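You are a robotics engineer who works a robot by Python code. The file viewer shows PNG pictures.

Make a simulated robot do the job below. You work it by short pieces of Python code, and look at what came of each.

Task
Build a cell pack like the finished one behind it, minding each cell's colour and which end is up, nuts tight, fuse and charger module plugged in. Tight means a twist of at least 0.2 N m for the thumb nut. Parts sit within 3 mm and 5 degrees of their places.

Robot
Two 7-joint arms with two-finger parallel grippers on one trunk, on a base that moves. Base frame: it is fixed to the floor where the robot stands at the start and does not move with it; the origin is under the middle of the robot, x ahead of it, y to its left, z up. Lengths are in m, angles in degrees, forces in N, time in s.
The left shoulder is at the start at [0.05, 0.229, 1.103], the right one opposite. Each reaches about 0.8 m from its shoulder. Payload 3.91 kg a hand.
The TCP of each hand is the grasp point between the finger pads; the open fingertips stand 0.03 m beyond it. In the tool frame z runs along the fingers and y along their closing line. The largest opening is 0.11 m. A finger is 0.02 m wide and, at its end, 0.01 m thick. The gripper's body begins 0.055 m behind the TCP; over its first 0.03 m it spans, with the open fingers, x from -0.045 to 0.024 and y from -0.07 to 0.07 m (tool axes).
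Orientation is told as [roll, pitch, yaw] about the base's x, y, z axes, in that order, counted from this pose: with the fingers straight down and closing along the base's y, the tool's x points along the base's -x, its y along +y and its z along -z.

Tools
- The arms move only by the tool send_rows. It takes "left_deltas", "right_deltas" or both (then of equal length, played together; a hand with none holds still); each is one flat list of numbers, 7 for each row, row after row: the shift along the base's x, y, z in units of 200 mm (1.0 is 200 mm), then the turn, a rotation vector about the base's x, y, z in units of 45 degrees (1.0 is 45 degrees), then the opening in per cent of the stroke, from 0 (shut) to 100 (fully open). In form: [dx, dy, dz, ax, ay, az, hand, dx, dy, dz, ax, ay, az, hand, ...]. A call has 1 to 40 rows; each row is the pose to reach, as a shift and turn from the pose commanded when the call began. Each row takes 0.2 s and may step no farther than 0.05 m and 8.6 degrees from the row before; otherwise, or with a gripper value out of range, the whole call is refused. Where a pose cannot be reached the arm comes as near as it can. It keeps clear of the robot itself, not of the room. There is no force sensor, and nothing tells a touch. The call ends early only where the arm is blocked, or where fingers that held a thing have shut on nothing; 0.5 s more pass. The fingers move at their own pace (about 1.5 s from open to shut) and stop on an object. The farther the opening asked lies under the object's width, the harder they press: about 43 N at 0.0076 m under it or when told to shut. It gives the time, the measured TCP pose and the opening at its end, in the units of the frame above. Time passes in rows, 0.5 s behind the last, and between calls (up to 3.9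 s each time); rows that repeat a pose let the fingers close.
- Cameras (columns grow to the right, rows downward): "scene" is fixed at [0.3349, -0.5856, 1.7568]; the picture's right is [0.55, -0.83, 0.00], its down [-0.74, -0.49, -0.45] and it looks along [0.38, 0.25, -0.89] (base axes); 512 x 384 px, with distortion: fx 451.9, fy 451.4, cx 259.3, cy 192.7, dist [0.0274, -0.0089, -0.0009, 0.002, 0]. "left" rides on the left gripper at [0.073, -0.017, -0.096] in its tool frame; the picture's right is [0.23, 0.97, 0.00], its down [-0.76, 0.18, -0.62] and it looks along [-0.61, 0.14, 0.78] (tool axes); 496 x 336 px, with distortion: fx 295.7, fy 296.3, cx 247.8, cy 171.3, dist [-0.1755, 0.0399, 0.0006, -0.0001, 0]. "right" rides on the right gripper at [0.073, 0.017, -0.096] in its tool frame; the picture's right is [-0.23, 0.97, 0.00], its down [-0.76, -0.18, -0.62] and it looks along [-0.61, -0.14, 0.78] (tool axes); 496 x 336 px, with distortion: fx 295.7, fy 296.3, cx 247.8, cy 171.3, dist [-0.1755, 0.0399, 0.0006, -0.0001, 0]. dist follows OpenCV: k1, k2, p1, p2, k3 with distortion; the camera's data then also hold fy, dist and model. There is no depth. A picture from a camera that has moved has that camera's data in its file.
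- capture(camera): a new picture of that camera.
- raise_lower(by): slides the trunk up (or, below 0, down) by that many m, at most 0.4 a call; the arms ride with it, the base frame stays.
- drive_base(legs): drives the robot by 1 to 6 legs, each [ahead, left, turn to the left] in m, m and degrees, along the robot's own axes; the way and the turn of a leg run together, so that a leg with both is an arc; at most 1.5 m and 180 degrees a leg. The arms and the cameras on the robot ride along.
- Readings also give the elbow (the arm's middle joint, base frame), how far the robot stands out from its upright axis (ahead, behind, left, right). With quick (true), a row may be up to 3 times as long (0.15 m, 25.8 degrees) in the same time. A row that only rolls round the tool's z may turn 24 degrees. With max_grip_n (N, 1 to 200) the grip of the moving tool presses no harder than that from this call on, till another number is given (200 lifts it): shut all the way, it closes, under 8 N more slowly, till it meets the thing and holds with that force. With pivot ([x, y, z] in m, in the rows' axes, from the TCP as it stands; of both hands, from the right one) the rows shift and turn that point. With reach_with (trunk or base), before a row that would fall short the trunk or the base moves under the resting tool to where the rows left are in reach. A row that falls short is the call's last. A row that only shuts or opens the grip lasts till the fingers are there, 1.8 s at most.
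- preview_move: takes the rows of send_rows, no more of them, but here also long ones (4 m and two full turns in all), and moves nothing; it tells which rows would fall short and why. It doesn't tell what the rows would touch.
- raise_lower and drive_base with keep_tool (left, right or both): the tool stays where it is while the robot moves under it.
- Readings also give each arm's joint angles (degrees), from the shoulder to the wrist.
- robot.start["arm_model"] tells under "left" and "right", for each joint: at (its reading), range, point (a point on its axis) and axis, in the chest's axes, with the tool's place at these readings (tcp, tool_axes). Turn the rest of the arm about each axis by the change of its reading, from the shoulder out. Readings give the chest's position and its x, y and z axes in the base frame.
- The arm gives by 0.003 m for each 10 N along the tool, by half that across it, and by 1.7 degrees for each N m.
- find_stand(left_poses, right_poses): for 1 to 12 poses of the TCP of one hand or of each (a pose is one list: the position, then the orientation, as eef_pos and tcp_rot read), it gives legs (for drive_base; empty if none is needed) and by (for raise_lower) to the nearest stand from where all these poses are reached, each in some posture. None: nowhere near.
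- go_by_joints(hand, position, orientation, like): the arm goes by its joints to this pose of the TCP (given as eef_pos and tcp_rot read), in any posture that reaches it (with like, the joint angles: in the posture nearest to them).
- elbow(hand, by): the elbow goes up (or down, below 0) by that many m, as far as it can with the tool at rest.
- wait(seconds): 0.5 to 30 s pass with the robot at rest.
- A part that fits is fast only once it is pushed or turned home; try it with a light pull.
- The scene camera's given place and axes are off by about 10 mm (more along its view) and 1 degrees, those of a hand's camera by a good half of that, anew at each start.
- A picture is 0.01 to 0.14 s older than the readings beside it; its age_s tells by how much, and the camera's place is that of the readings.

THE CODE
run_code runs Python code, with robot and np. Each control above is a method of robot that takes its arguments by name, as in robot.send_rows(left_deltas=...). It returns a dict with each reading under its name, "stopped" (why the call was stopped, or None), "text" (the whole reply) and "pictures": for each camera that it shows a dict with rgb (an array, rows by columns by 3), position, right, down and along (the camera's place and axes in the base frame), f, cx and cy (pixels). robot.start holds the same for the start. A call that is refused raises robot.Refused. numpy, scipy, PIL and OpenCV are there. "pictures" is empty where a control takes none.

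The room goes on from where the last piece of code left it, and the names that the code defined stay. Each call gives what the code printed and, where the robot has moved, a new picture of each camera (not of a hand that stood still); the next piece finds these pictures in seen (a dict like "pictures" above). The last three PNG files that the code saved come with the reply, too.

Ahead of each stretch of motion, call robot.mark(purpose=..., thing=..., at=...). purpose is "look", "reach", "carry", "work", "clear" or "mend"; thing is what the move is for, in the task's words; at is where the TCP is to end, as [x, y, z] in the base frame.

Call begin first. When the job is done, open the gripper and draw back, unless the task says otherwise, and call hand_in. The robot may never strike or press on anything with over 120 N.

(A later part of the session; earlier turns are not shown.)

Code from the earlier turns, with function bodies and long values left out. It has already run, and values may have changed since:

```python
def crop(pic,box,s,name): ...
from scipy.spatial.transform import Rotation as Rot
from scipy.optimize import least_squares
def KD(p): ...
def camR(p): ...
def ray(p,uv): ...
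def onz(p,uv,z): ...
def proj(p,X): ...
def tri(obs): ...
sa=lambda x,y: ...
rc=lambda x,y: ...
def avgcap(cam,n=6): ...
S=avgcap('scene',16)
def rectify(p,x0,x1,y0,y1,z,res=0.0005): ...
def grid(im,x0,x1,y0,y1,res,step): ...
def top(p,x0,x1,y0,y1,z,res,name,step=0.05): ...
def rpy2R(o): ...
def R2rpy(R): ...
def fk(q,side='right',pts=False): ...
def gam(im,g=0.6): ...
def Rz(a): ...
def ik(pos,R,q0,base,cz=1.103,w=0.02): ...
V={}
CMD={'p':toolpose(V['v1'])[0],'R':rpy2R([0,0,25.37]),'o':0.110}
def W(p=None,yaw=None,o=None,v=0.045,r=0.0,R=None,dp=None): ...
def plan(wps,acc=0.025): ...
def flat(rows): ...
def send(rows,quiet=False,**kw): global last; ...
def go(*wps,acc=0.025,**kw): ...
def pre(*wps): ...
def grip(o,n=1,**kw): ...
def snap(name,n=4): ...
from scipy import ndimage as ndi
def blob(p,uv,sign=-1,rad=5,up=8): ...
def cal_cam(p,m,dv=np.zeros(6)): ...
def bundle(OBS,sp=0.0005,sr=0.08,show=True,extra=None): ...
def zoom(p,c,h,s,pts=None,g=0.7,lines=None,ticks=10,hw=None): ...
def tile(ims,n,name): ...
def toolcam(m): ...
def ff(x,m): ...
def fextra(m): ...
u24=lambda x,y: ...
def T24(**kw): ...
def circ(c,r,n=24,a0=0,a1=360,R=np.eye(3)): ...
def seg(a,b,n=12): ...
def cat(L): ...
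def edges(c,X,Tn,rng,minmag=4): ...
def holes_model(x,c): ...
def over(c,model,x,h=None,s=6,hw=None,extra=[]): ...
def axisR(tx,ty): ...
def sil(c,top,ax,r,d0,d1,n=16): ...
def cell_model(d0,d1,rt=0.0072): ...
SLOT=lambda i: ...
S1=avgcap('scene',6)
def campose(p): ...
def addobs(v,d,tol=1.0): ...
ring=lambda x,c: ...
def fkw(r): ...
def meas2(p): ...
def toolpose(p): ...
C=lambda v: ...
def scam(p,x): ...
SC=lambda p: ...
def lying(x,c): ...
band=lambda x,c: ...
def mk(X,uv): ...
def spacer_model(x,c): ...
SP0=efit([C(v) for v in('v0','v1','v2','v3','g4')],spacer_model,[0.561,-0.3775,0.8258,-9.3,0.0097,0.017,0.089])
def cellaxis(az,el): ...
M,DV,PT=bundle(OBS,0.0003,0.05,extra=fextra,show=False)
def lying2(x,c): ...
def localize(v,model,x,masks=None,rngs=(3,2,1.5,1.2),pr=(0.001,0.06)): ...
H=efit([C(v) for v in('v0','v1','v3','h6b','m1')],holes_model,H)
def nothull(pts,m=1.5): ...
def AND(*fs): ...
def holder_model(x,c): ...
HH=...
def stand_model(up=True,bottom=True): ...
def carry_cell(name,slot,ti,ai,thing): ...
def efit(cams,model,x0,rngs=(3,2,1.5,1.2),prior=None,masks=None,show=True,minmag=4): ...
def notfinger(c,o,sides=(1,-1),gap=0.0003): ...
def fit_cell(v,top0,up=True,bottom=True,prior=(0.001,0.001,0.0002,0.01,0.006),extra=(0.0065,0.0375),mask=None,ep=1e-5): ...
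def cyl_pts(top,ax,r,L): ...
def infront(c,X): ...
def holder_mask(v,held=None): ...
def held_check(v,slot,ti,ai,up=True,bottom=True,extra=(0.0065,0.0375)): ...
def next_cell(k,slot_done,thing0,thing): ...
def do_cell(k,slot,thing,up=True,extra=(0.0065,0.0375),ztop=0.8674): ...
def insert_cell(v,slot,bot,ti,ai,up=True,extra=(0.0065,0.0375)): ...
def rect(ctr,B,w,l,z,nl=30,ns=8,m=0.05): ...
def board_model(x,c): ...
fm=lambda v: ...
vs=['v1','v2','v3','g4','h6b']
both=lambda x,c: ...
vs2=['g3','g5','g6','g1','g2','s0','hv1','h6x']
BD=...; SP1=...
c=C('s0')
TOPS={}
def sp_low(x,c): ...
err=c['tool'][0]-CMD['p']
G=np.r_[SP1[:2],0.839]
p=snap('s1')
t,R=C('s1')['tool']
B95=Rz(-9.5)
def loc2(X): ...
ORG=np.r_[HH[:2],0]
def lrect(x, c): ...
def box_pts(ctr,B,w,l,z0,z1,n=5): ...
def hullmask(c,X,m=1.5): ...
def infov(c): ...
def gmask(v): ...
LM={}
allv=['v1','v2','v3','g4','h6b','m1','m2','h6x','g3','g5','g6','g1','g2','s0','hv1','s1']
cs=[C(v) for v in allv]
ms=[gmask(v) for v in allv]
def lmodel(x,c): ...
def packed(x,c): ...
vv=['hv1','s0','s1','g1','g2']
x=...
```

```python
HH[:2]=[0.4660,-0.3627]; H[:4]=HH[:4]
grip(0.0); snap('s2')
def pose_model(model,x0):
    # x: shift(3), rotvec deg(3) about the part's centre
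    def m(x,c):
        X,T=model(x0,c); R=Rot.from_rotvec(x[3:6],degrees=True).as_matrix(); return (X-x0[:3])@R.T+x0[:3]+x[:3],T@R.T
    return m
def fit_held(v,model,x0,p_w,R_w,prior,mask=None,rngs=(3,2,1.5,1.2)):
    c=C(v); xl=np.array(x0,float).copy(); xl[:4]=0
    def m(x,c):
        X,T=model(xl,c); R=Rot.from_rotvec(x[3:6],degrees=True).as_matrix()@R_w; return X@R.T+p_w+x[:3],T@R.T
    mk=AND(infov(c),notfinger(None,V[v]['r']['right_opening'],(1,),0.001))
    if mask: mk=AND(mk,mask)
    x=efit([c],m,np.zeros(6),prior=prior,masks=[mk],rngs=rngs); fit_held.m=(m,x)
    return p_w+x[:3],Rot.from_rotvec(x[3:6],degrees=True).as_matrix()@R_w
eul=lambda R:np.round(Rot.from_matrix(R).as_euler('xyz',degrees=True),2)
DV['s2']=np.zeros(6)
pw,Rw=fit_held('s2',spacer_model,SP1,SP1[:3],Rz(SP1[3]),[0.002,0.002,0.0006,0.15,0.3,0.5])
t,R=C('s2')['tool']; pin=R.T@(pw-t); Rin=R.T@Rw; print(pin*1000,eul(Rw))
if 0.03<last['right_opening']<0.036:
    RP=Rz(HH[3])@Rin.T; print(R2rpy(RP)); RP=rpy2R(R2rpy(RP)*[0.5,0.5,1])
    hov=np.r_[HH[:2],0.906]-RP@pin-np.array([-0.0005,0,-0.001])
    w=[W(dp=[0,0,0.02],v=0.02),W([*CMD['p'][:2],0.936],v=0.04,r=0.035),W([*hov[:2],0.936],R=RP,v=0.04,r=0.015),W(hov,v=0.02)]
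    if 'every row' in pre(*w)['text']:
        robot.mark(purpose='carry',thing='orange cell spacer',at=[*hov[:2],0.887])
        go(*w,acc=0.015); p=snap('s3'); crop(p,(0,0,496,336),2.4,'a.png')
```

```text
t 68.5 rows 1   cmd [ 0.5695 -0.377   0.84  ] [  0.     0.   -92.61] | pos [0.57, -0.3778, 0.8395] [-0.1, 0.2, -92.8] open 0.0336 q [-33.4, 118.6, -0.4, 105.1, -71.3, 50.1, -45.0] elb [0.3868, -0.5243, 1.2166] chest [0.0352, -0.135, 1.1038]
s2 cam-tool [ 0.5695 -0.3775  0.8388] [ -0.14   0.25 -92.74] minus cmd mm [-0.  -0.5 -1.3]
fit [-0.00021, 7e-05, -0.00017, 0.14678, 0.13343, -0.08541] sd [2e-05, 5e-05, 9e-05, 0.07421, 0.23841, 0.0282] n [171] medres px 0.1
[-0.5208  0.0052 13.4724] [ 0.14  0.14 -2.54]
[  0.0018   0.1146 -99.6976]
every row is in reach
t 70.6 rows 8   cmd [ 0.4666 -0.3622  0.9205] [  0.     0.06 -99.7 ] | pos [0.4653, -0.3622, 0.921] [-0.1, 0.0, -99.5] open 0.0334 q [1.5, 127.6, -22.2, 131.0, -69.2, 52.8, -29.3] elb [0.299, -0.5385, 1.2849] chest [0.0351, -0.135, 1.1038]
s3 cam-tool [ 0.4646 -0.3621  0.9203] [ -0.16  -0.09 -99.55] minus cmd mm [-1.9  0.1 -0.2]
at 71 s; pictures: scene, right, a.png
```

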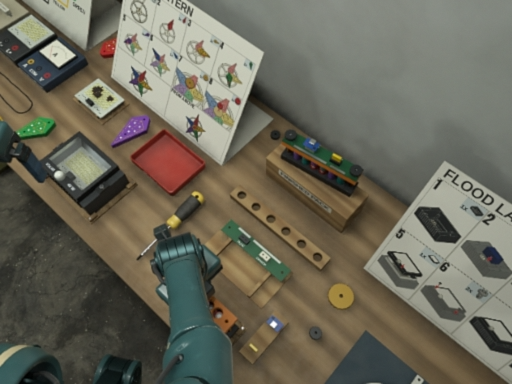

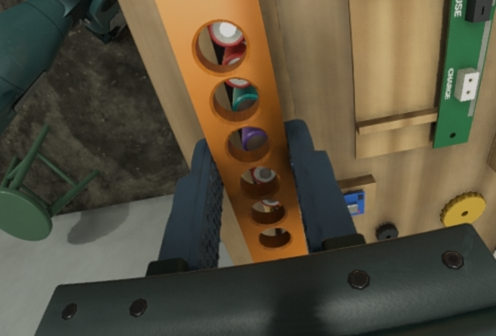

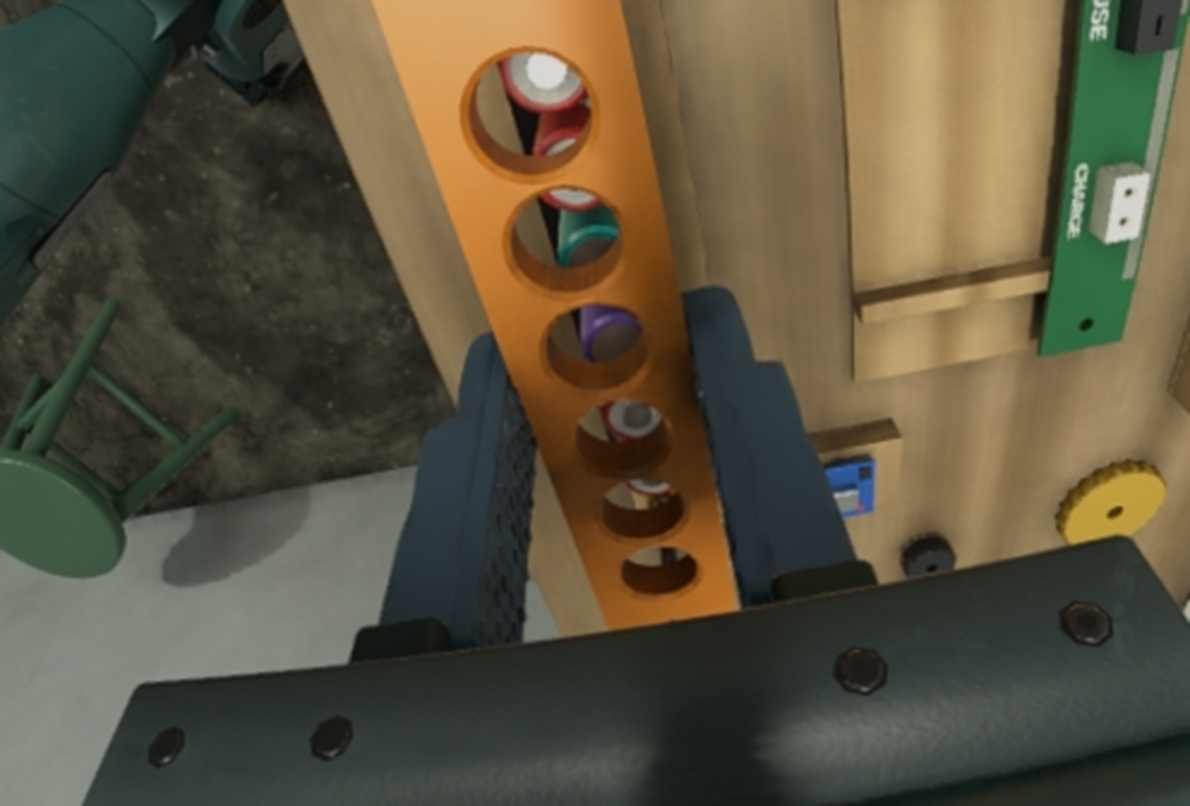

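```python
def heldmask(v,w=0.0175,l=0.089,th=0.012):
    c=cal_cam(V[v],M); t,R=c['tool']; return hullmask(c,box_pts(t+R@pin,R@Rin,w,l,0,-th,19))
def tops_model(x,c): return cat([circ(TOPS[k][:3],TOPS[k][3],32) for k in TOPS])
stat=lambda x,c:cat([board_model(BD,c),lmodel(None,c)])
localize('s3',stat,None,masks=[AND(infov(C('s3')),fm('s3'),heldmask('s3'))],pr=(0.0004,0.04))
c=C('s3'); t,R=c['tool']
print({k:np.round(proj(c,PT[k])-blob(V['s3'],u24(*u),-1,7)[0],2) for k,u in dict(gear=(1115,512),gh_r=(1086,324),sk_l=(1129,192),sk_r=(1123,221),chip=(866,473)).items()})
pw,Rw=fit_held('s3',spacer_model,SP1,t+R@pin,R@Rin,[0.001,0.001,0.0004,0.15,0.2,0.3])
print('offset mm',(pw[:2]-HH[:2])*1000,'z',pw[2],eul(Rw),HH[3])
S3=avgcap('scene',4)
m,x=fit_held.m
tile([zoom(c,(245,110),110,5,[proj(c,m(x,c)[0]),proj(c,tops_model(0,c)[0])],hw=60),over(c,stat,None,s=3),],2,'b.png')
sc=SC(S3); tile([zoom(sc,(228,322),22,14,[proj(sc,m(x,sc)[0])])],1,'c.png')
```

```text
s3 loc mm [ 0.69 -0.22  0.72] deg [-0.01 -0.03  0.03] n 105
{'gear': array([0.04, 0.02]), 'gh_r': array([ 0.02, -0.01]), 'sk_l': array([-0.26,  0.25]), 'sk_r': array([-0.19,  0.12]), 'chip': array([-0.01, -0.09])}
fit [1e-05, 3e-05, 2e-05, 0.02463, 0.03609, 0.03579] sd [3e-05, 6e-05, 9e-05, 0.07862, 0.18219, 0.03224] n [168] medres px 0.16
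offset mm [-0.7634 -0.1438] z 0.9075814849379352 [-0.19  0.17 -9.28] -9.494952324224094
at 71 s; pictures: b.png, c.png
```

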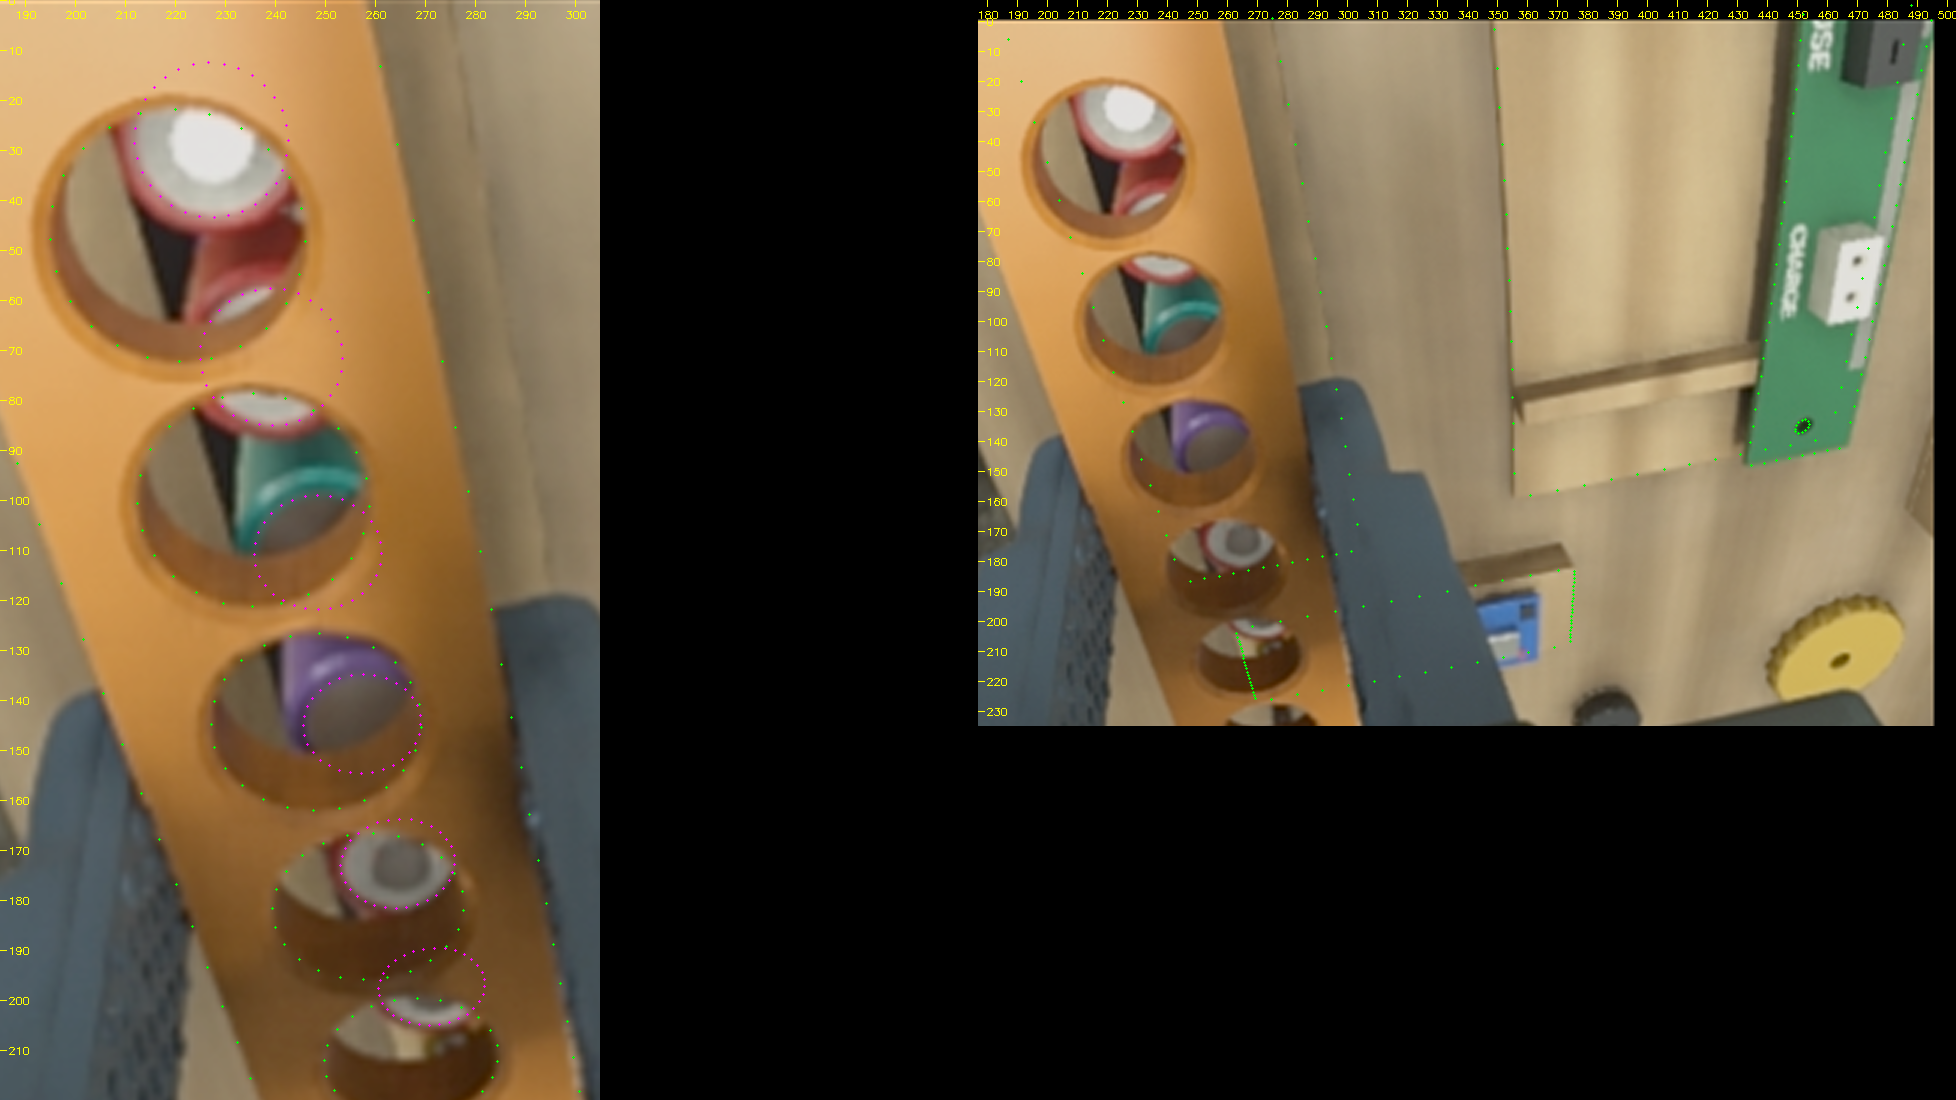

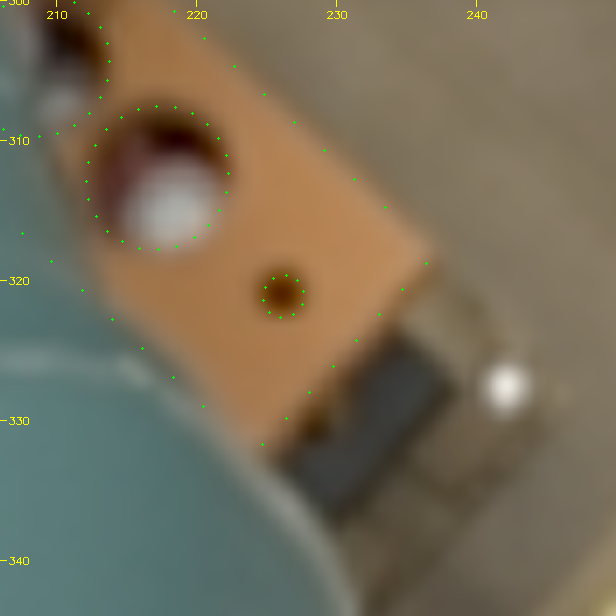

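```python
def check_sp(v):
    snap(v); localize(v,stat,None,masks=[AND(infov(C(v)),fm(v),heldmask(v))],pr=(0.0004,0.04))
    t,R=C(v)['tool']; pw,Rw=fit_held(v,spacer_model,SP1,t+R@pin,R@Rin,[0.001,0.001,0.001,0.5,0.3,0.3])
    slip=R.T@(pw-t)-pin
    print('offset mm',np.round((pw[:2]-HH[:2])*1000,2),'z',round(pw[2],4),eul(Rw),'slip',np.round(slip*1000,2)); return pw,Rw,np.linalg.norm(slip)<0.001 and efit.med<0.3
d=HH[:2]-pw[:2]; dyaw=HH[3]-eul(Rw)[2]
go(W(dp=[*d,-0.003],R=Rz(dyaw)@CMD['R'],v=0.004),W(dp=[0,0,0.8905-pw[2]+0.003],v=0.006))
pw,Rw,ok=check_sp('s4')
if ok and pw[2]<0.893:
    d=np.clip(HH[:2]-pw[:2],-0.0005,0.0005)*0.7
    go(W(dp=[*d,0.8735-pw[2]],v=0.005))
    pw,Rw,ok=check_sp('s5'); crop(V['s5'],(0,0,496,336),2.4,'a.png')
else: crop(V['s4'],(0,0,496,336),2.4,'a.png')
```

```text
t 71.7 rows 4   cmd [ 0.4673 -0.3621  0.9034] [  0.     0.06 -99.91] | pos [0.4657, -0.3625, 0.9037] [-0.1, 0.1, -99.5] open 0.0334 q [-1.7, 126.1, -22.2, 130.6, -72.5, 50.6, -27.4] elb [0.3109, -0.5405, 1.2824] chest [0.0351, -0.1348, 1.1038]
s4 cam-tool [ 0.4663 -0.3629  0.903 ] [ -0.12   0.03 -99.63] minus cmd mm [-1.1 -0.9 -0.4]
s4 loc mm [0.23 0.47 0.53] deg [ 0.01 -0.03  0.02] n 100
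fit [-0.0, 1e-05, 2e-05, 0.00312, 0.02417, 0.01458] sd [3e-05, 6e-05, 0.0001, 0.08962, 0.24082, 0.03191] n [170] medres px 0.1
offset mm [ 0.42 -0.27] z 0.8901 [-0.07  0.13 -9.39] slip [ 0.01 -0.   -0.02]
t 72.8 rows 4   cmd [ 0.4671 -0.3619  0.8868] [  0.     0.06 -99.91] | pos [0.4662, -0.3629, 0.8875] [0.1, 0.2, -99.9] open 0.0334 q [-4.7, 124.7, -22.0, 130.5, -75.9, 48.5, -25.2] elb [0.3185, -0.5382, 1.2719] chest [0.0349, -0.1349, 1.1038]
s5 cam-tool [ 0.4664 -0.3622  0.8873] [  0.08   0.18 -99.75] minus cmd mm [-0.6 -0.4  0.5]
s5 loc mm [ 0.23 -0.1   0.5 ] deg [-0.01 -0.02  0.01] n 88
fit [1e-05, 1e-05, 4e-05, 0.06221, -0.05638, 0.02325] sd [3e-05, 6e-05, 0.0001, 0.09134, 0.25309, 0.03292] n [159] medres px 0.19
offset mm [ 0.6 -0.1] z 0.8744 [ 0.13 -0.14 -9.51] slip [ 0.01  0.01 -0.04]
at 73 s; pictures: scene, right, a.png
```

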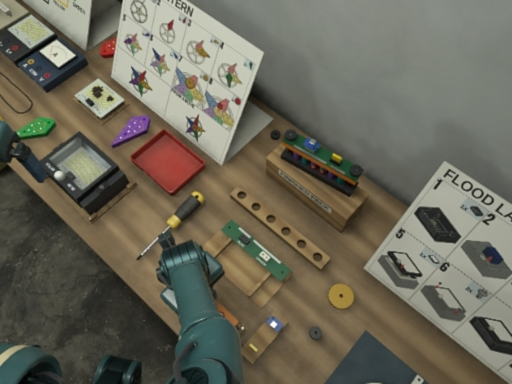

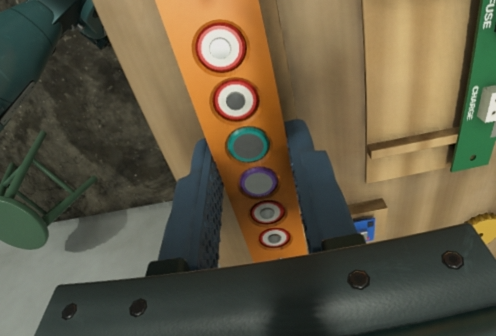

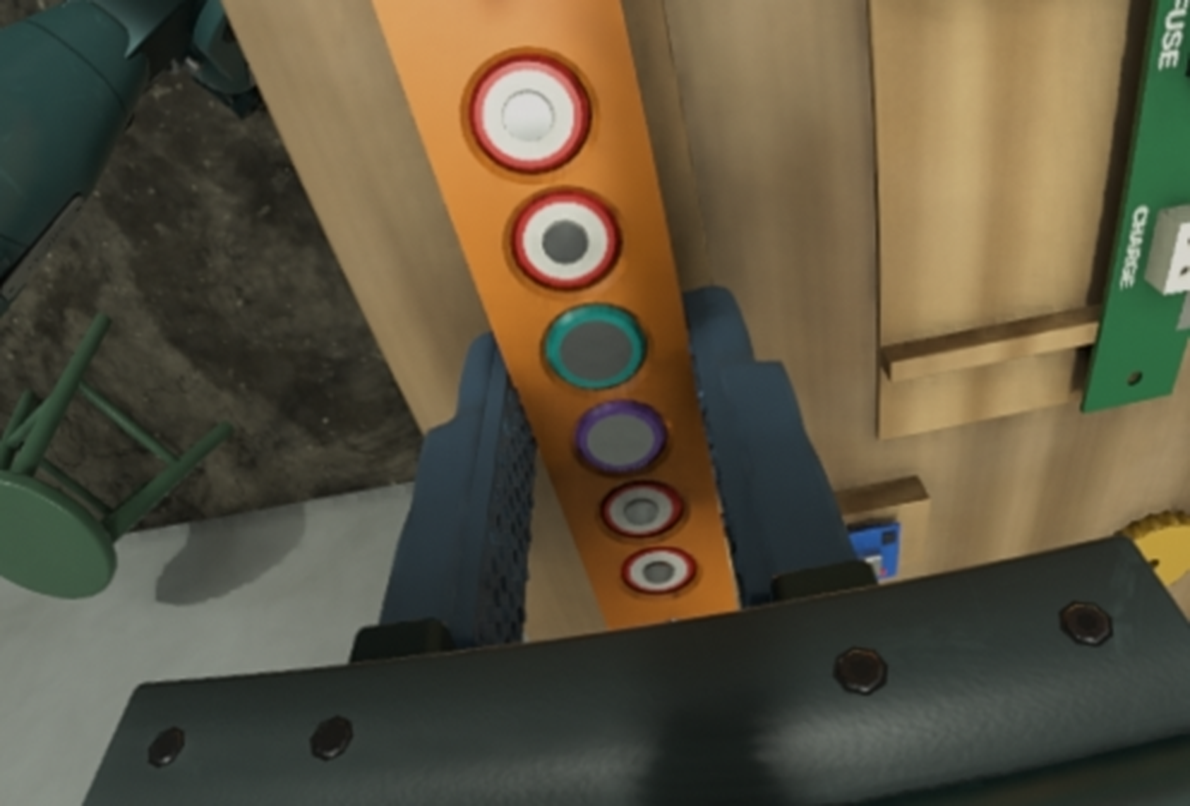

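```python
robot.mark(purpose='clear',thing='orange cell spacer',at=(CMD['p']+[0,0,0.04]).tolist())
grip(0.048,quiet=True); pw,Rw,ok=check_sp('s6'); SPF=np.r_[pw,eul(Rw)[2],SP1[4:]]
G=np.r_[BD[:2],0.840]-np.array([-0.0003,-0.0007,-0.0008])
w=[W([*CMD['p'][:2],0.91],v=0.03),W([*CMD['p'][:2],0.93],r=0.02),W([*G[:2],0.925],-90+BD[3],r=0.05),W(G,v=0.03)]
if 'every row' in pre(*w)['text']:
    robot.mark(purpose='reach',thing='green circuit board',at=[*BD[:2],0.84])
    go(*w,acc=0.02); p=snap('b1'); crop(p,(0,0,496,336),2.4,'a.png')
    localize('b1',stat,None,masks=[AND(infov(C('b1')),fm('b1'))],pr=(0.0004,0.04)); t,R=C('b1')['tool']; print(R.T@(BD[:3]-t)*1000,R2rpy(R))
```

```text
s6 cam-tool [ 0.4664 -0.3626  0.8864] [  0.1    0.15 -99.82] minus cmd mm [-0.7 -0.7 -0.4]
s6 loc mm [0.49 0.21 0.21] deg [ 0.   -0.01  0.03] n 93
fit [-0.00024, 0.00031, 0.00123, 0.10299, 0.06894, 0.00161] sd [3e-05, 6e-05, 0.0001, 0.0921, 0.25663, 0.03367] n [160] medres px 0.17
offset mm [0.59 0.17] z 0.8743 [ 0.13 -0.03 -9.58] slip [ 0.27 -0.29 -1.23]
every row is in reach
t 75.7 rows 9   cmd [ 0.6262 -0.3878  0.8408] [  0.    0.  -99.5] | pos [0.6266, -0.3896, 0.8386] [0.0, 0.2, -99.3] open 0.0485 q [-44.9, 121.7, 8.2, 90.4, -62.0, 52.0, -49.5] elb [0.4124, -0.5008, 1.2061] chest [0.0352, -0.135, 1.1037]
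b1 cam-tool [ 0.6257 -0.3888  0.8388] [ -0.07   0.13 -99.28] minus cmd mm [-0.4 -1.  -2. ]
b1 loc mm [ 0.26 -0.04 -0.16] deg [-0.02  0.02 -0.05] n 75
[ 0.2479 -0.1433 22.62  ] [ -0.0839   0.1081 -99.3276]
at 76 s; pictures: scene, right, a.png
```

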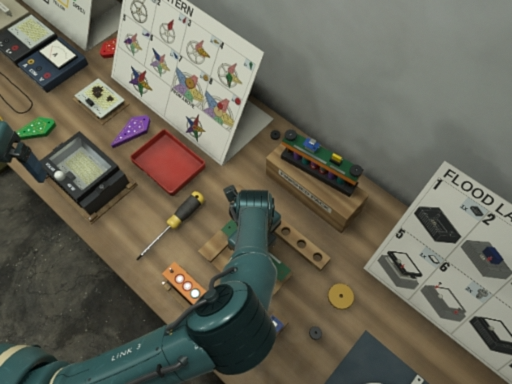

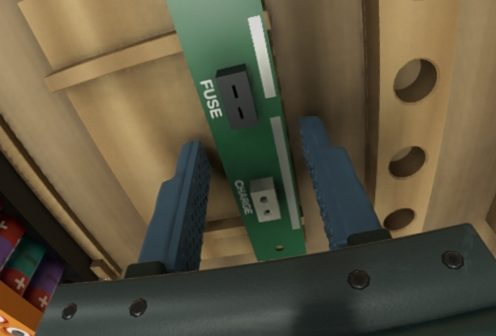

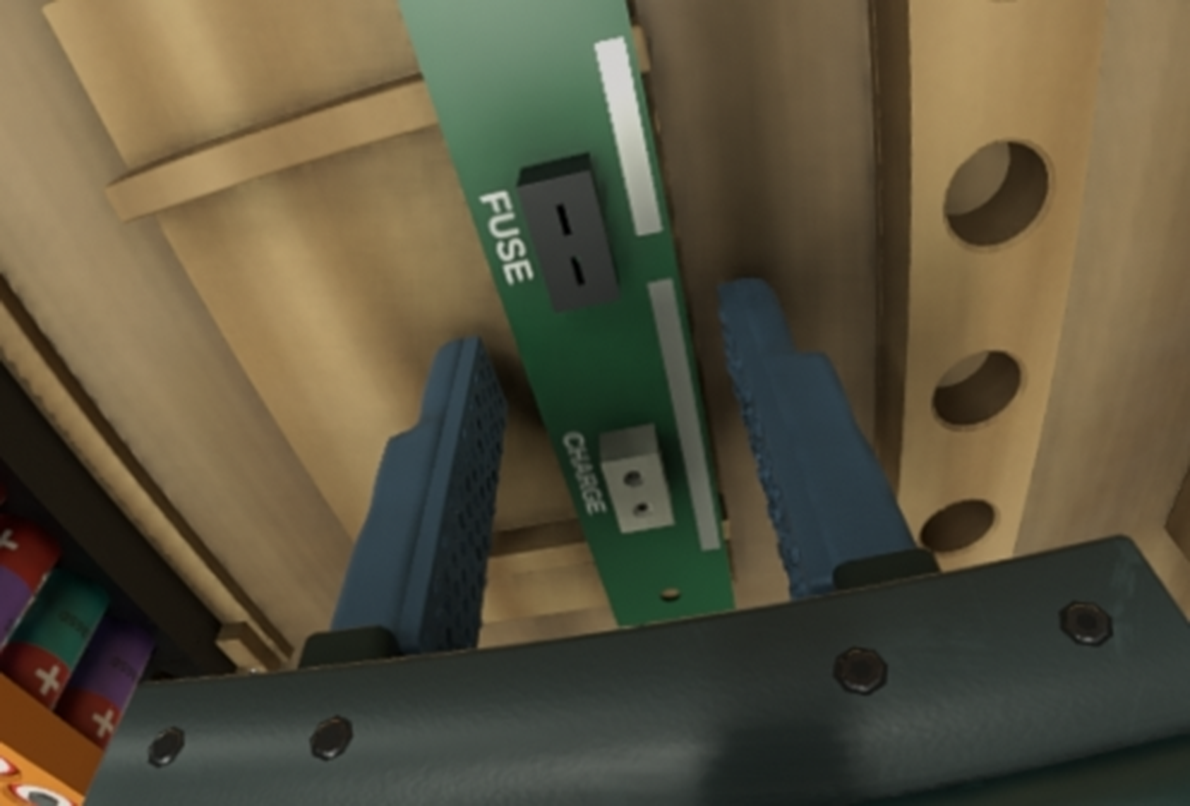

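```python
c=C('b1'); BB=Rz(BD[3])
bl=lambda u,z:np.round(BB.T@(onz(c,u24(*u),z)-BD[:3]),4)
print([bl(u,0.826) for u in((520,186),(593,171),(617,301),(556,312))]); print([bl(u,0.826) for u in((604,461),(660,453),(674,524),(622,532))]); print([bl(u,0.8162) for u in((594,43),(624,37),(662,231),(638,236),(649,282),(671,278),(719,548),(702,551))])
def bfeat(f,P0,B):
    L=rect(P0+B@[f[0],f[1],0],B,f[2],f[3],f[4],10,6,0.1)+rect(P0+B@[f[5],f[6],0],B,f[7],f[8],f[9],10,6,0.1)
    L+=rect(P0+B@[f[10],f[12],0],B,f[11],f[13],0.0002,8,3,0.25)+rect(P0+B@[f[10],f[14],0],B,f[11],f[15],0.0002,8,3,0.25)
    return L
vv=['v2','v3','g4','g3','g5','g6','g2','s0','s1','s3','b1','h6b']
BF=efit([C(v) for v in vv],lambda f,c:cat(bfeat(f,BD[:3],BB)),[0.0003,0.032,0.006,0.012,0.010,0.0003,-0.028,0.006,0.010,0.010,0.012,0.002,0.038,0.018,-0.024,0.036],masks=[AND(infov(C(v)),fm(v)) for v in vv],rngs=(4,3,2,1.5,1.2),minmag=8)
def board2(x,c): return cat([board_model(x,c)]+bfeat(BF,x[:3],Rz(x[3])))
hm=lambda x,c:cat([circ(BD[:3]+BB@[x[0],x[1],0],x[4],16),circ(BD[:3]+BB@[x[2],x[3],0],x[4],16)])
vv2=['g1','g2','g3','g5','g6','b1','v2','v3','h6b']
BH=efit([C(v) for v in vv2],hm,[0,0.078,0,-0.078,0.0023],masks=[AND(infov(C(v)),fm(v)) for v in vv2],rngs=(1.5,1.2,1))
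tile([over(C(v),board2,BD,s=4) for v in('b1','g3','g6')],3,'b.png')
grip(0.0); snap('b2')
localize('b2',lmodel,None,masks=[AND(infov(C('b2')),fm('b2'),hullmask(C('b2'),box_pts(BD[:3],BB,0.017,0.089,0,-0.003,19)))],pr=(0.0004,0.04))
pw,Rw=fit_held('b2',board2,BD,BD[:3],BB,[0.002,0.002,0.0006,0.15,0.3,0.5])
t,R=C('b2')['tool']; pin=R.T@(pw-t); Rin=R.T@Rw; print(pin*1000,eul(Rw))
TG=np.array([0.4664,-0.3626]); TY=-9.54
if 0.029<last['right_opening']<0.034:
    RP=Rz(TY)@Rin.T; print(R2rpy(RP)); RP=rpy2R(R2rpy(RP)*[0.5,0.5,1]+[0,0,-0.15])
    hov=np.r_[TG,0.897]-RP@pin-np.array([-0.0009,0,0])
    w=[W(dp=[0,0,0.02],v=0.02),W([*CMD['p'][:2],0.936],v=0.04,r=0.05),W([*hov[:2],0.936],R=RP,v=0.04,r=0.015),W(hov,v=0.02)]
    if 'every row' in pre(*w)['text']:
        robot.mark(purpose='carry',thing='green circuit board',at=[*hov[:2],0.905])
        go(*w,acc=0.015); p=snap('b3'); crop(p,(0,0,496,336),2.4,'a.png')
```

```text
[array([-0.0045,  0.0442,  0.0099]), array([0.0073, 0.0439, 0.0099]), array([0.0061, 0.0201, 0.0099]), array([-0.0049,  0.0205,  0.0099])]
[array([-0.0043, -0.0159,  0.0099]), array([ 0.0073, -0.0165,  0.0099]), array([ 0.0068, -0.0383,  0.0099]), array([-0.0051, -0.0381,  0.0099])]
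[array([0.0116, 0.0611, 0.0001]), array([0.0163, 0.0609, 0.0001]), array([0.0161, 0.0269, 0.0001]), array([0.0117, 0.0269, 0.0001]), array([0.012 , 0.0173, 0.0001]), array([0.0161, 0.0172, 0.0001]), array([ 0.0159, -0.0609,  0.0001]), array([ 0.0115, -0.0609,  0.0001])]
fit [0.00071, 0.03189, 0.00604, 0.01203, 0.00956, 0.00072, -0.02802, 0.00617, 0.01115, 0.00972, 0.01389, 0.00238, 0.03486, 0.0178, -0.02462, 0.03653] sd [2e-05, 3e-05, 2e-05, 3e-05, 4e-05, 2e-05, 3e-05, 3e-05, 3e-05, 4e-05, 2e-05, 2e-05, 0.00016, 0.00016, 0.00014, 0.00014] n [97, 85, 89, 70, 63, 39, 34, 75, 79, 64, 100, 21] medres px 0.13
fit [0.00066, 0.07793, 0.00066, -0.07798, 0.00262] sd [5e-05, 5e-05, 5e-05, 5e-05, 2e-05] n [16, 16, 16, 16, 16, 0, 29, 16, 16] medres px 0.12
t 76.4 rows 1   cmd [ 0.6262 -0.3878  0.8408] [  0.    0.  -99.5] | pos [0.6267, -0.3895, 0.8389] [0.0, 0.2, -99.3] open 0.0333 q [-44.8, 121.7, 8.2, 90.4, -62.0, 52.0, -49.5] elb [0.4124, -0.5008, 1.2061] chest [0.0352, -0.135, 1.1037]
b2 cam-tool [ 0.626  -0.3887  0.8393] [ -0.03   0.17 -99.27] minus cmd mm [-0.2 -0.8 -1.5]
b2 loc mm [ 0.81 -0.14  0.71] deg [ 0.01  0.02 -0.  ] n 36
fit [0.00033, 0.00019, 0.00057, 0.04896, -0.07667, 0.10375] sd [3e-05, 8e-05, 0.00012, 0.08744, 0.15098, 0.03025] n [149] medres px 0.09
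[ 0.2836 -0.6485 23.4025] [ 0.06 -0.07 -9.39]
[ -0.1095   0.1141 -99.4175]
every row is in reach
t 78.7 rows 9   cmd [ 0.4679 -0.363   0.9204] [ -0.05   0.06 -99.57] | pos [0.4678, -0.3652, 0.9188] [-0.1, 0.2, -99.3] open 0.0333 q [2.8, 125.2, -22.5, 130.4, -70.9, 54.7, -29.1] elb [0.2997, -0.5476, 1.2729] chest [0.0352, -0.1351, 1.1034]
b3 cam-tool [ 0.4678 -0.3641  0.9184] [ -0.07   0.14 -99.28] minus cmd mm [-0.2 -1.1 -2. ]
at 79 s; pictures: scene, right, a.png
```

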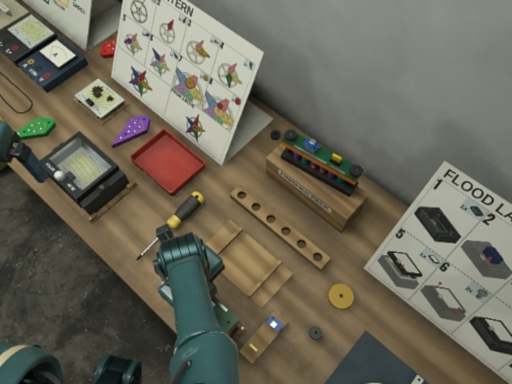

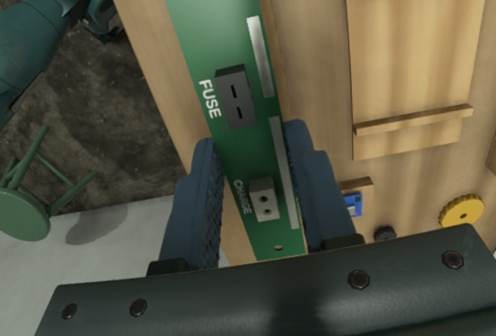

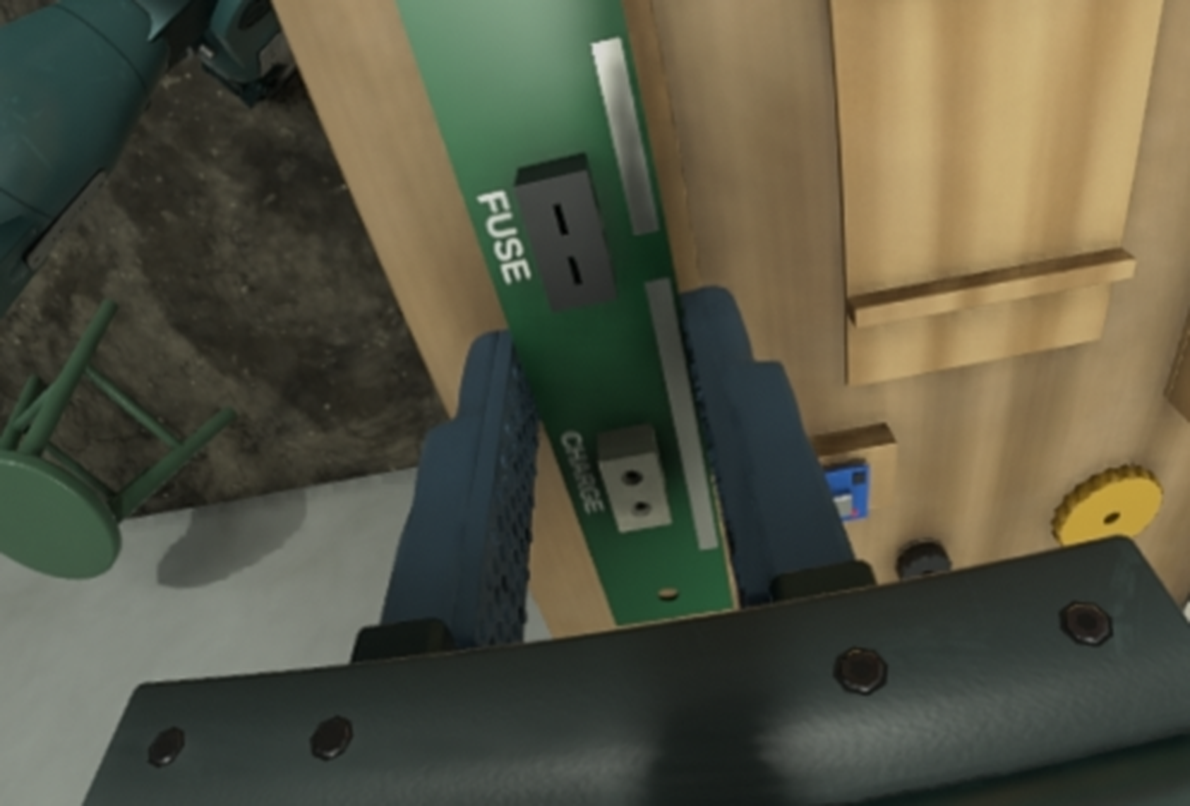

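```python
BD[:3]+=BB@[0.00068,0,0]; BD[4]=0.0026; BD[5]=0.01695
BF[[0,5,10]]-=0.00068; BF[12:16]=[0.044,0.017,-0.022,0.039]
BF=efit([C(v) for v in vv],lambda f,c:cat(bfeat(f,BD[:3],BB)),BF,masks=[AND(infov(C(v)),fm(v)) for v in vv],rngs=(2,1.5,1.2),minmag=8)
def track(va,vb,pts,win=9):
    # pts: world points on horizontal patches; find where va's patch lies in vb
    ca,cb=C(va),C(vb); out=[]
    ga=ca['rgb'].astype(np.float32).mean(2); gb=cb['rgb'].astype(np.float32).mean(2)
    o=np.arange(-win,win+1.); 
    for X in pts:
        u0=proj(cb,X); U=np.stack(np.meshgrid(u0[0]+o,u0[1]+o),-1).reshape(-1,2)
        Ua=proj(ca,onz(cb,U,X[2])); A=ndi.map_coordinates(ga,[Ua[:,1],Ua[:,0]],order=3,mode='nearest'); A=(A-A.mean())/A.std()
        x0,y0=max(0,int(u0[0])-win-12),max(0,int(u0[1])-win-12); sub=ndi.spline_filter(gb[y0:y0+2*win+26,x0:x0+2*win+26])
        def f(d):
            Bv=ndi.map_coordinates(sub,[U[:,1]+d[1]-y0,U[:,0]+d[0]-x0],order=3,prefilter=False,mode='mirror'); return (Bv-Bv.mean())/Bv.std()-A
        st=min([(a,b) for a in(-3,-1.5,0,1.5,3) for b in(-3,-1.5,0,1.5,3)],key=lambda d:(f(d)**2).sum())
        s=least_squares(f,np.array(st,float)+1e-3); out.append((u0+s.x,1-np.mean(s.fun**2)/2))
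    return out
def reloc(va,vb,pts,pr=(0.0006,0.04),win=9,thr=0.9):
    DV[vb]=np.zeros(6); tr=track(va,vb,pts,win); good=[i for i,t_ in enumerate(tr) if t_[1]>thr]
    X=np.array(pts)[good]; U=np.array([tr[i][0] for i in good])
    f=lambda y:np.r_[((proj(cal_cam(V[vb],M,y),X)-U)/0.15).ravel(),y[:3]/pr[0],y[3:]/np.radians(pr[1])]
    s=least_squares(f,np.zeros(6),x_scale=0.001,loss='soft_l1',f_scale=2); DV[vb]=s.x
    print(vb,'via',va,'mm',np.round(s.x[:3]*1000,2),'deg',np.round(np.degrees(s.x[3:]),2),'n',len(good),'/',len(pts),'rms px',round(np.sqrt(np.mean(s.fun[:-6]**2))*0.15,2)); return s.x
c=C('s3')
LP=[PT['gear'],PT['chip'],onz(c,u24(860,305),0.811),onz(c,u24(856,378),0.803),onz(c,u24(895,432),0.809),onz(c,u24(1160,480),0.807),onz(c,u24(1062,515),0.807),onz(c,u24(900,100),0.803),onz(c,u24(845,150),0.803),onz(c,u24(980,285),0.811)]
a1=reloc('s3','b3',LP); a2=reloc('s6','b3',[LP[i] for i in(1,2,3,4,8,9)]); 
localize('b3',lmodel,None,masks=[AND(infov(C('b3')),fm('b3'),heldmask('b3',th=0.022))],pr=(0.0004,0.04))
DV['b3']=a1
t,R=C('b3')['tool']; pin=pin+Rin@[0.00068,0,0]
pw,Rw=fit_held('b3',board2,BD,t+R@pin,R@Rin,[0.001,0.001,0.0004,0.15,0.2,0.3]); pin=R.T@(pw-t); Rin=R.T@Rw
print(pin*1000,'offset mm',(pw[:2]-SPF[:2])*1000,'z',pw[2],eul(Rw),SPF[3])
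c=C('b3'); m,x=fit_held.m
edge=lambda x,c:seg(SPF[:3]+Rz(SPF[3])@[0.0171+x[0],0.07,0],SPF[:3]+Rz(SPF[3])@[0.0171+x[0],0.01,0],30)
print('spacer edge shift',efit([c],edge,[0.],rngs=(2,1.5))*1000)
S4=avgcap('scene',4); sc=SC(S4)
tile([zoom(c,(245,135),135,4,[proj(c,m(x,c)[0]),proj(c,edge([0],c)[0])],hw=80),zoom(sc,(228,322),22,14,[proj(sc,m(x,sc)[0])])],2,'b.png')
```

```text
fit [3e-05, 0.03189, 0.00604, 0.01203, 0.00956, 4e-05, -0.02803, 0.00616, 0.01115, 0.00971, 0.01322, 0.00238, 0.04386, 0.01717, -0.02204, 0.0391] sd [2e-05, 3e-05, 2e-05, 3e-05, 4e-05, 2e-05, 3e-05, 2e-05, 3e-05, 4e-05, 2e-05, 2e-05, 4e-05, 4e-05, 4e-05, 4e-05] n [99, 83, 95, 77, 63, 38, 43, 79, 86, 64, 108, 20] medres px 0.13
b3 via s3 mm [0.01 0.05 0.55] deg [-0.   -0.   -0.01] n 9 / 10 rms px 0.68
b3 via s6 mm [-0.21  0.95  0.96] deg [-0.   -0.   -0.01] n 3 / 6 rms px 1.42
b3 loc mm [-0.12  0.21  0.54] deg [-0.   -0.02  0.01] n 69
fit [-1e-05, -4e-05, -2e-05, -0.04928, 0.02298, 0.01744] sd [3e-05, 7e-05, 0.0001, 0.08283, 0.13265, 0.02965] n [149] medres px 0.1
[ 0.2425  0.0319 23.4223] offset mm [ 1.2318 -1.2362] z 0.8954984665660239 [-0.03 -0.03 -9.4 ] -9.58
fit [-2e-05] sd [4e-05] n [20] medres px 0.07
spacer edge shift [-0.0243]
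at 79 s; pictures: b.png
```

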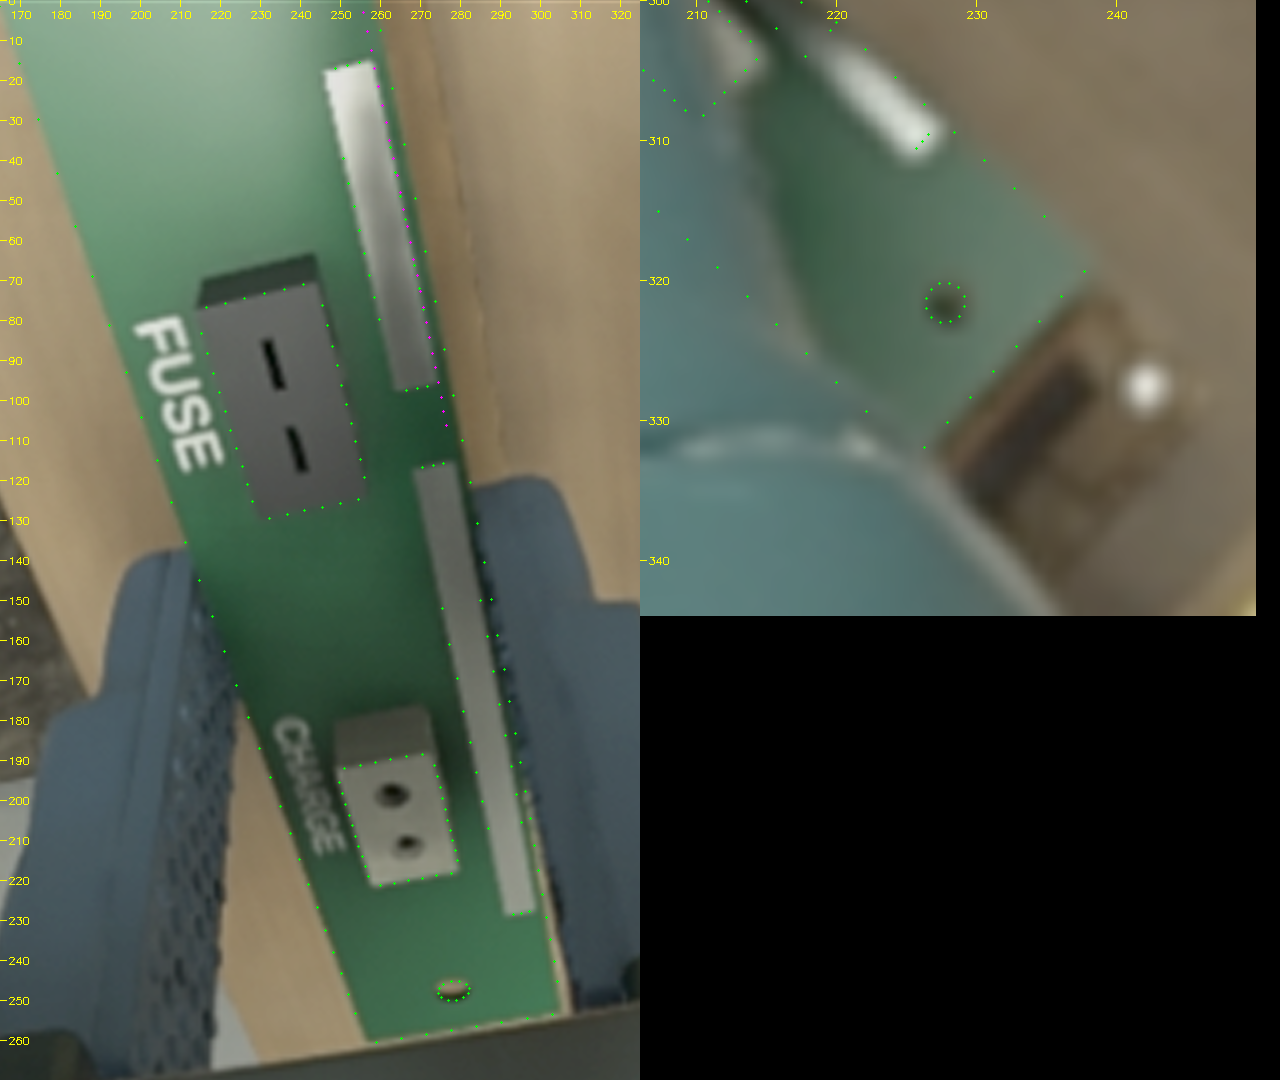

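```python
for v in('s0','s1','b1','b2'):
    if v[0]=='b': localize(v,stat if v=='b1' else lmodel,None,masks=[AND(infov(C(v)),fm(v))],pr=(0.0004,0.04))
    c=C(v)
    e1=efit([c],lambda x,c:seg(HH[:3]+B95@[0.017+x[0],0.06,0.00115],HH[:3]+B95@[0.017+x[0],-0.07,0.00115],60),[0.],masks=[AND(infov(c),fm(v))],rngs=(3,2,1.5),show=False)
    e2=efit([c],lambda x,c:seg(ORG+B95@[0.0287+x[0],0.06,0.8053],ORG+B95@[0.0287+x[0],-0.07,0.8053],60),[0.],masks=[AND(infov(c),fm(v))],rngs=(2,1.5),show=False)
    e3=efit([c],lambda x,c:seg(np.r_[HH[:2],0]+B95@[0.017+x[0],0.06,0.8053],np.r_[HH[:2],0]+B95@[0.017+x[0],-0.07,0.8053],60),[0.],masks=[AND(infov(c),fm(v))],rngs=(3,2,1.5),show=False)
    print(v,e1*1000,e2*1000,e3*1000)
# scene camera: holder end before and after
for nm,s_ in(('S',S),('S1',S1),('S3',S3),('S4',S4)):
    sc=SC(s_); e=efit([sc],lambda x,c:seg(HH[:3]+B95@[0.012,-0.0891+x[0],0.00115],HH[:3]+B95@[-0.006,-0.0891+x[0],0.00115],12),[0.],rngs=(2,1.5),show=False); print(nm,e*1000)
for v in('s3','s5','s6'):
    old=DV[v].copy(); localize(v,lmodel,None,masks=[AND(infov(C(v)),fm(v),lambda X,uv:uv[:,0]>268+0.17*uv[:,1])],pr=(0.0004,0.04)); DV[v]=old; print(old[:3]*1000)
```

```text
s0 [0.0589] [-0.2075] [-0.4304]
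s1 [-0.2064] [-0.2095] [-0.6858]
b1 loc mm [ 0.23 -0.04 -0.22] deg [-0.02  0.02 -0.05] n 76
b1 [-0.1076] [0.248] [-0.6352]
b2 loc mm [ 0.81 -0.14  0.71] deg [ 0.01  0.02 -0.  ] n 36
b2 [-0.5574] [0.0828] [-0.876]
S [1.8342]
S1 [-1.6575]
S3 [-1.99]
S4 [-1.8197]
s3 loc mm [ 0.71 -0.34  0.46] deg [-0.03 -0.01  0.04] n 57
[ 0.6947 -0.2188  0.7226]
s5 loc mm [ 0.29 -0.18  0.31] deg [-0.02 -0.    0.02] n 50
[ 0.2317 -0.1021  0.499 ]
s6 loc mm [ 0.52  0.07 -0.  ] deg [-0.01 -0.    0.04] n 53
[0.489  0.215  0.2097]
at 79 s; pictures: none, as the robot has not moved
```

```python
TG=np.array([0.4662,-0.3626]); TY=-9.52
rmask=lambda v:AND(infov(C(v)),fm(v),lambda X,uv:uv[:,0]>268+0.17*uv[:,1])
def check_bd(v):
    snap(v); localize(v,lmodel,None,masks=[rmask(v)],pr=(0.0004,0.04))
    t,R=C(v)['tool']; pw,Rw=fit_held(v,board2,BD,t+R@pin,R@Rin,[0.001,0.001,0.001,2,0.3,0.3])
    slip=R.T@(pw-t)-pin
    print('offset mm',np.round((pw[:2]-TG)*1000,2),'z',round(pw[2],4),eul(Rw),'slip',np.round(slip*1000,2)); return pw,Rw,np.linalg.norm(slip)<0.0007 and efit.med<0.3 and abs(eul(Rw)[0])<0.7
d=TG-pw[:2]+[0.0001,-0.0001]; dyaw=TY-eul(Rw)[2]
go(W(dp=[*d,-0.002],R=Rz(dyaw)@CMD['R'],v=0.004))
pw,Rw,ok=check_bd('b4')
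d=TG-pw[:2]
if ok and np.linalg.norm(d)<0.001:
    go(W(dp=[*(d*0.6),-0.001],v=0.003),W(dp=[0,0,-0.005],v=0.004))
    pw,Rw,ok=check_bd('b5'); crop(V['b5'],(0,0,496,336),2.4,'a.png')
```

```text
t 79.1 rows 1   cmd [ 0.4664 -0.362   0.9184] [ -0.05   0.06 -99.69] | pos [0.4657, -0.3631, 0.9173] [0.0, 0.2, -99.3] open 0.0333 q [2.8, 125.3, -22.7, 130.8, -71.2, 54.4, -28.7] elb [0.2997, -0.5476, 1.2729] chest [0.0352, -0.135, 1.1034]
b4 cam-tool [ 0.4659 -0.3629  0.9172] [ -0.03   0.14 -99.3 ] minus cmd mm [-0.5 -0.9 -1.2]
b4 loc mm [0.06 0.54 1.12] deg [-0.01 -0.05  0.05] n 69
fit [-0.0, -2e-05, -1e-05, 0.00461, -0.00963, -0.00127] sd [3e-05, 7e-05, 0.00011, 0.10084, 0.14961, 0.03] n [150] medres px 0.09
offset mm [-0.17  0.52] z 0.8949 [-0.02 -0.12 -9.36] slip [-0.02 -0.    0.01]
t 79.8 rows 2   cmd [ 0.4665 -0.3623  0.9124] [ -0.05   0.06 -99.69] | pos [0.4663, -0.3622, 0.9111] [0.0, 0.2, -99.7] open 0.0333 q [1.8, 124.9, -22.7, 130.8, -72.3, 53.6, -27.7] elb [0.3015, -0.5489, 1.2741] chest [0.0352, -0.135, 1.1034]
b5 cam-tool [ 0.4661 -0.363   0.9116] [  0.05   0.14 -99.67] minus cmd mm [-0.4 -0.8 -0.8]
b5 loc mm [0.04 0.49 0.77] deg [-0.   -0.03  0.03] n 70
fit [-1e-05, -2e-05, -2e-05, -0.00777, 0.01983, -0.00278] sd [3e-05, 7e-05, 0.00011, 0.09937, 0.1503, 0.03012] n [151] medres px 0.1
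offset mm [0.03 0.31] z 0.889 [-0.03 -0.16 -9.74] slip [-0.02 -0.01  0.02]
at 80 s; pictures: scene, right, a.png
```

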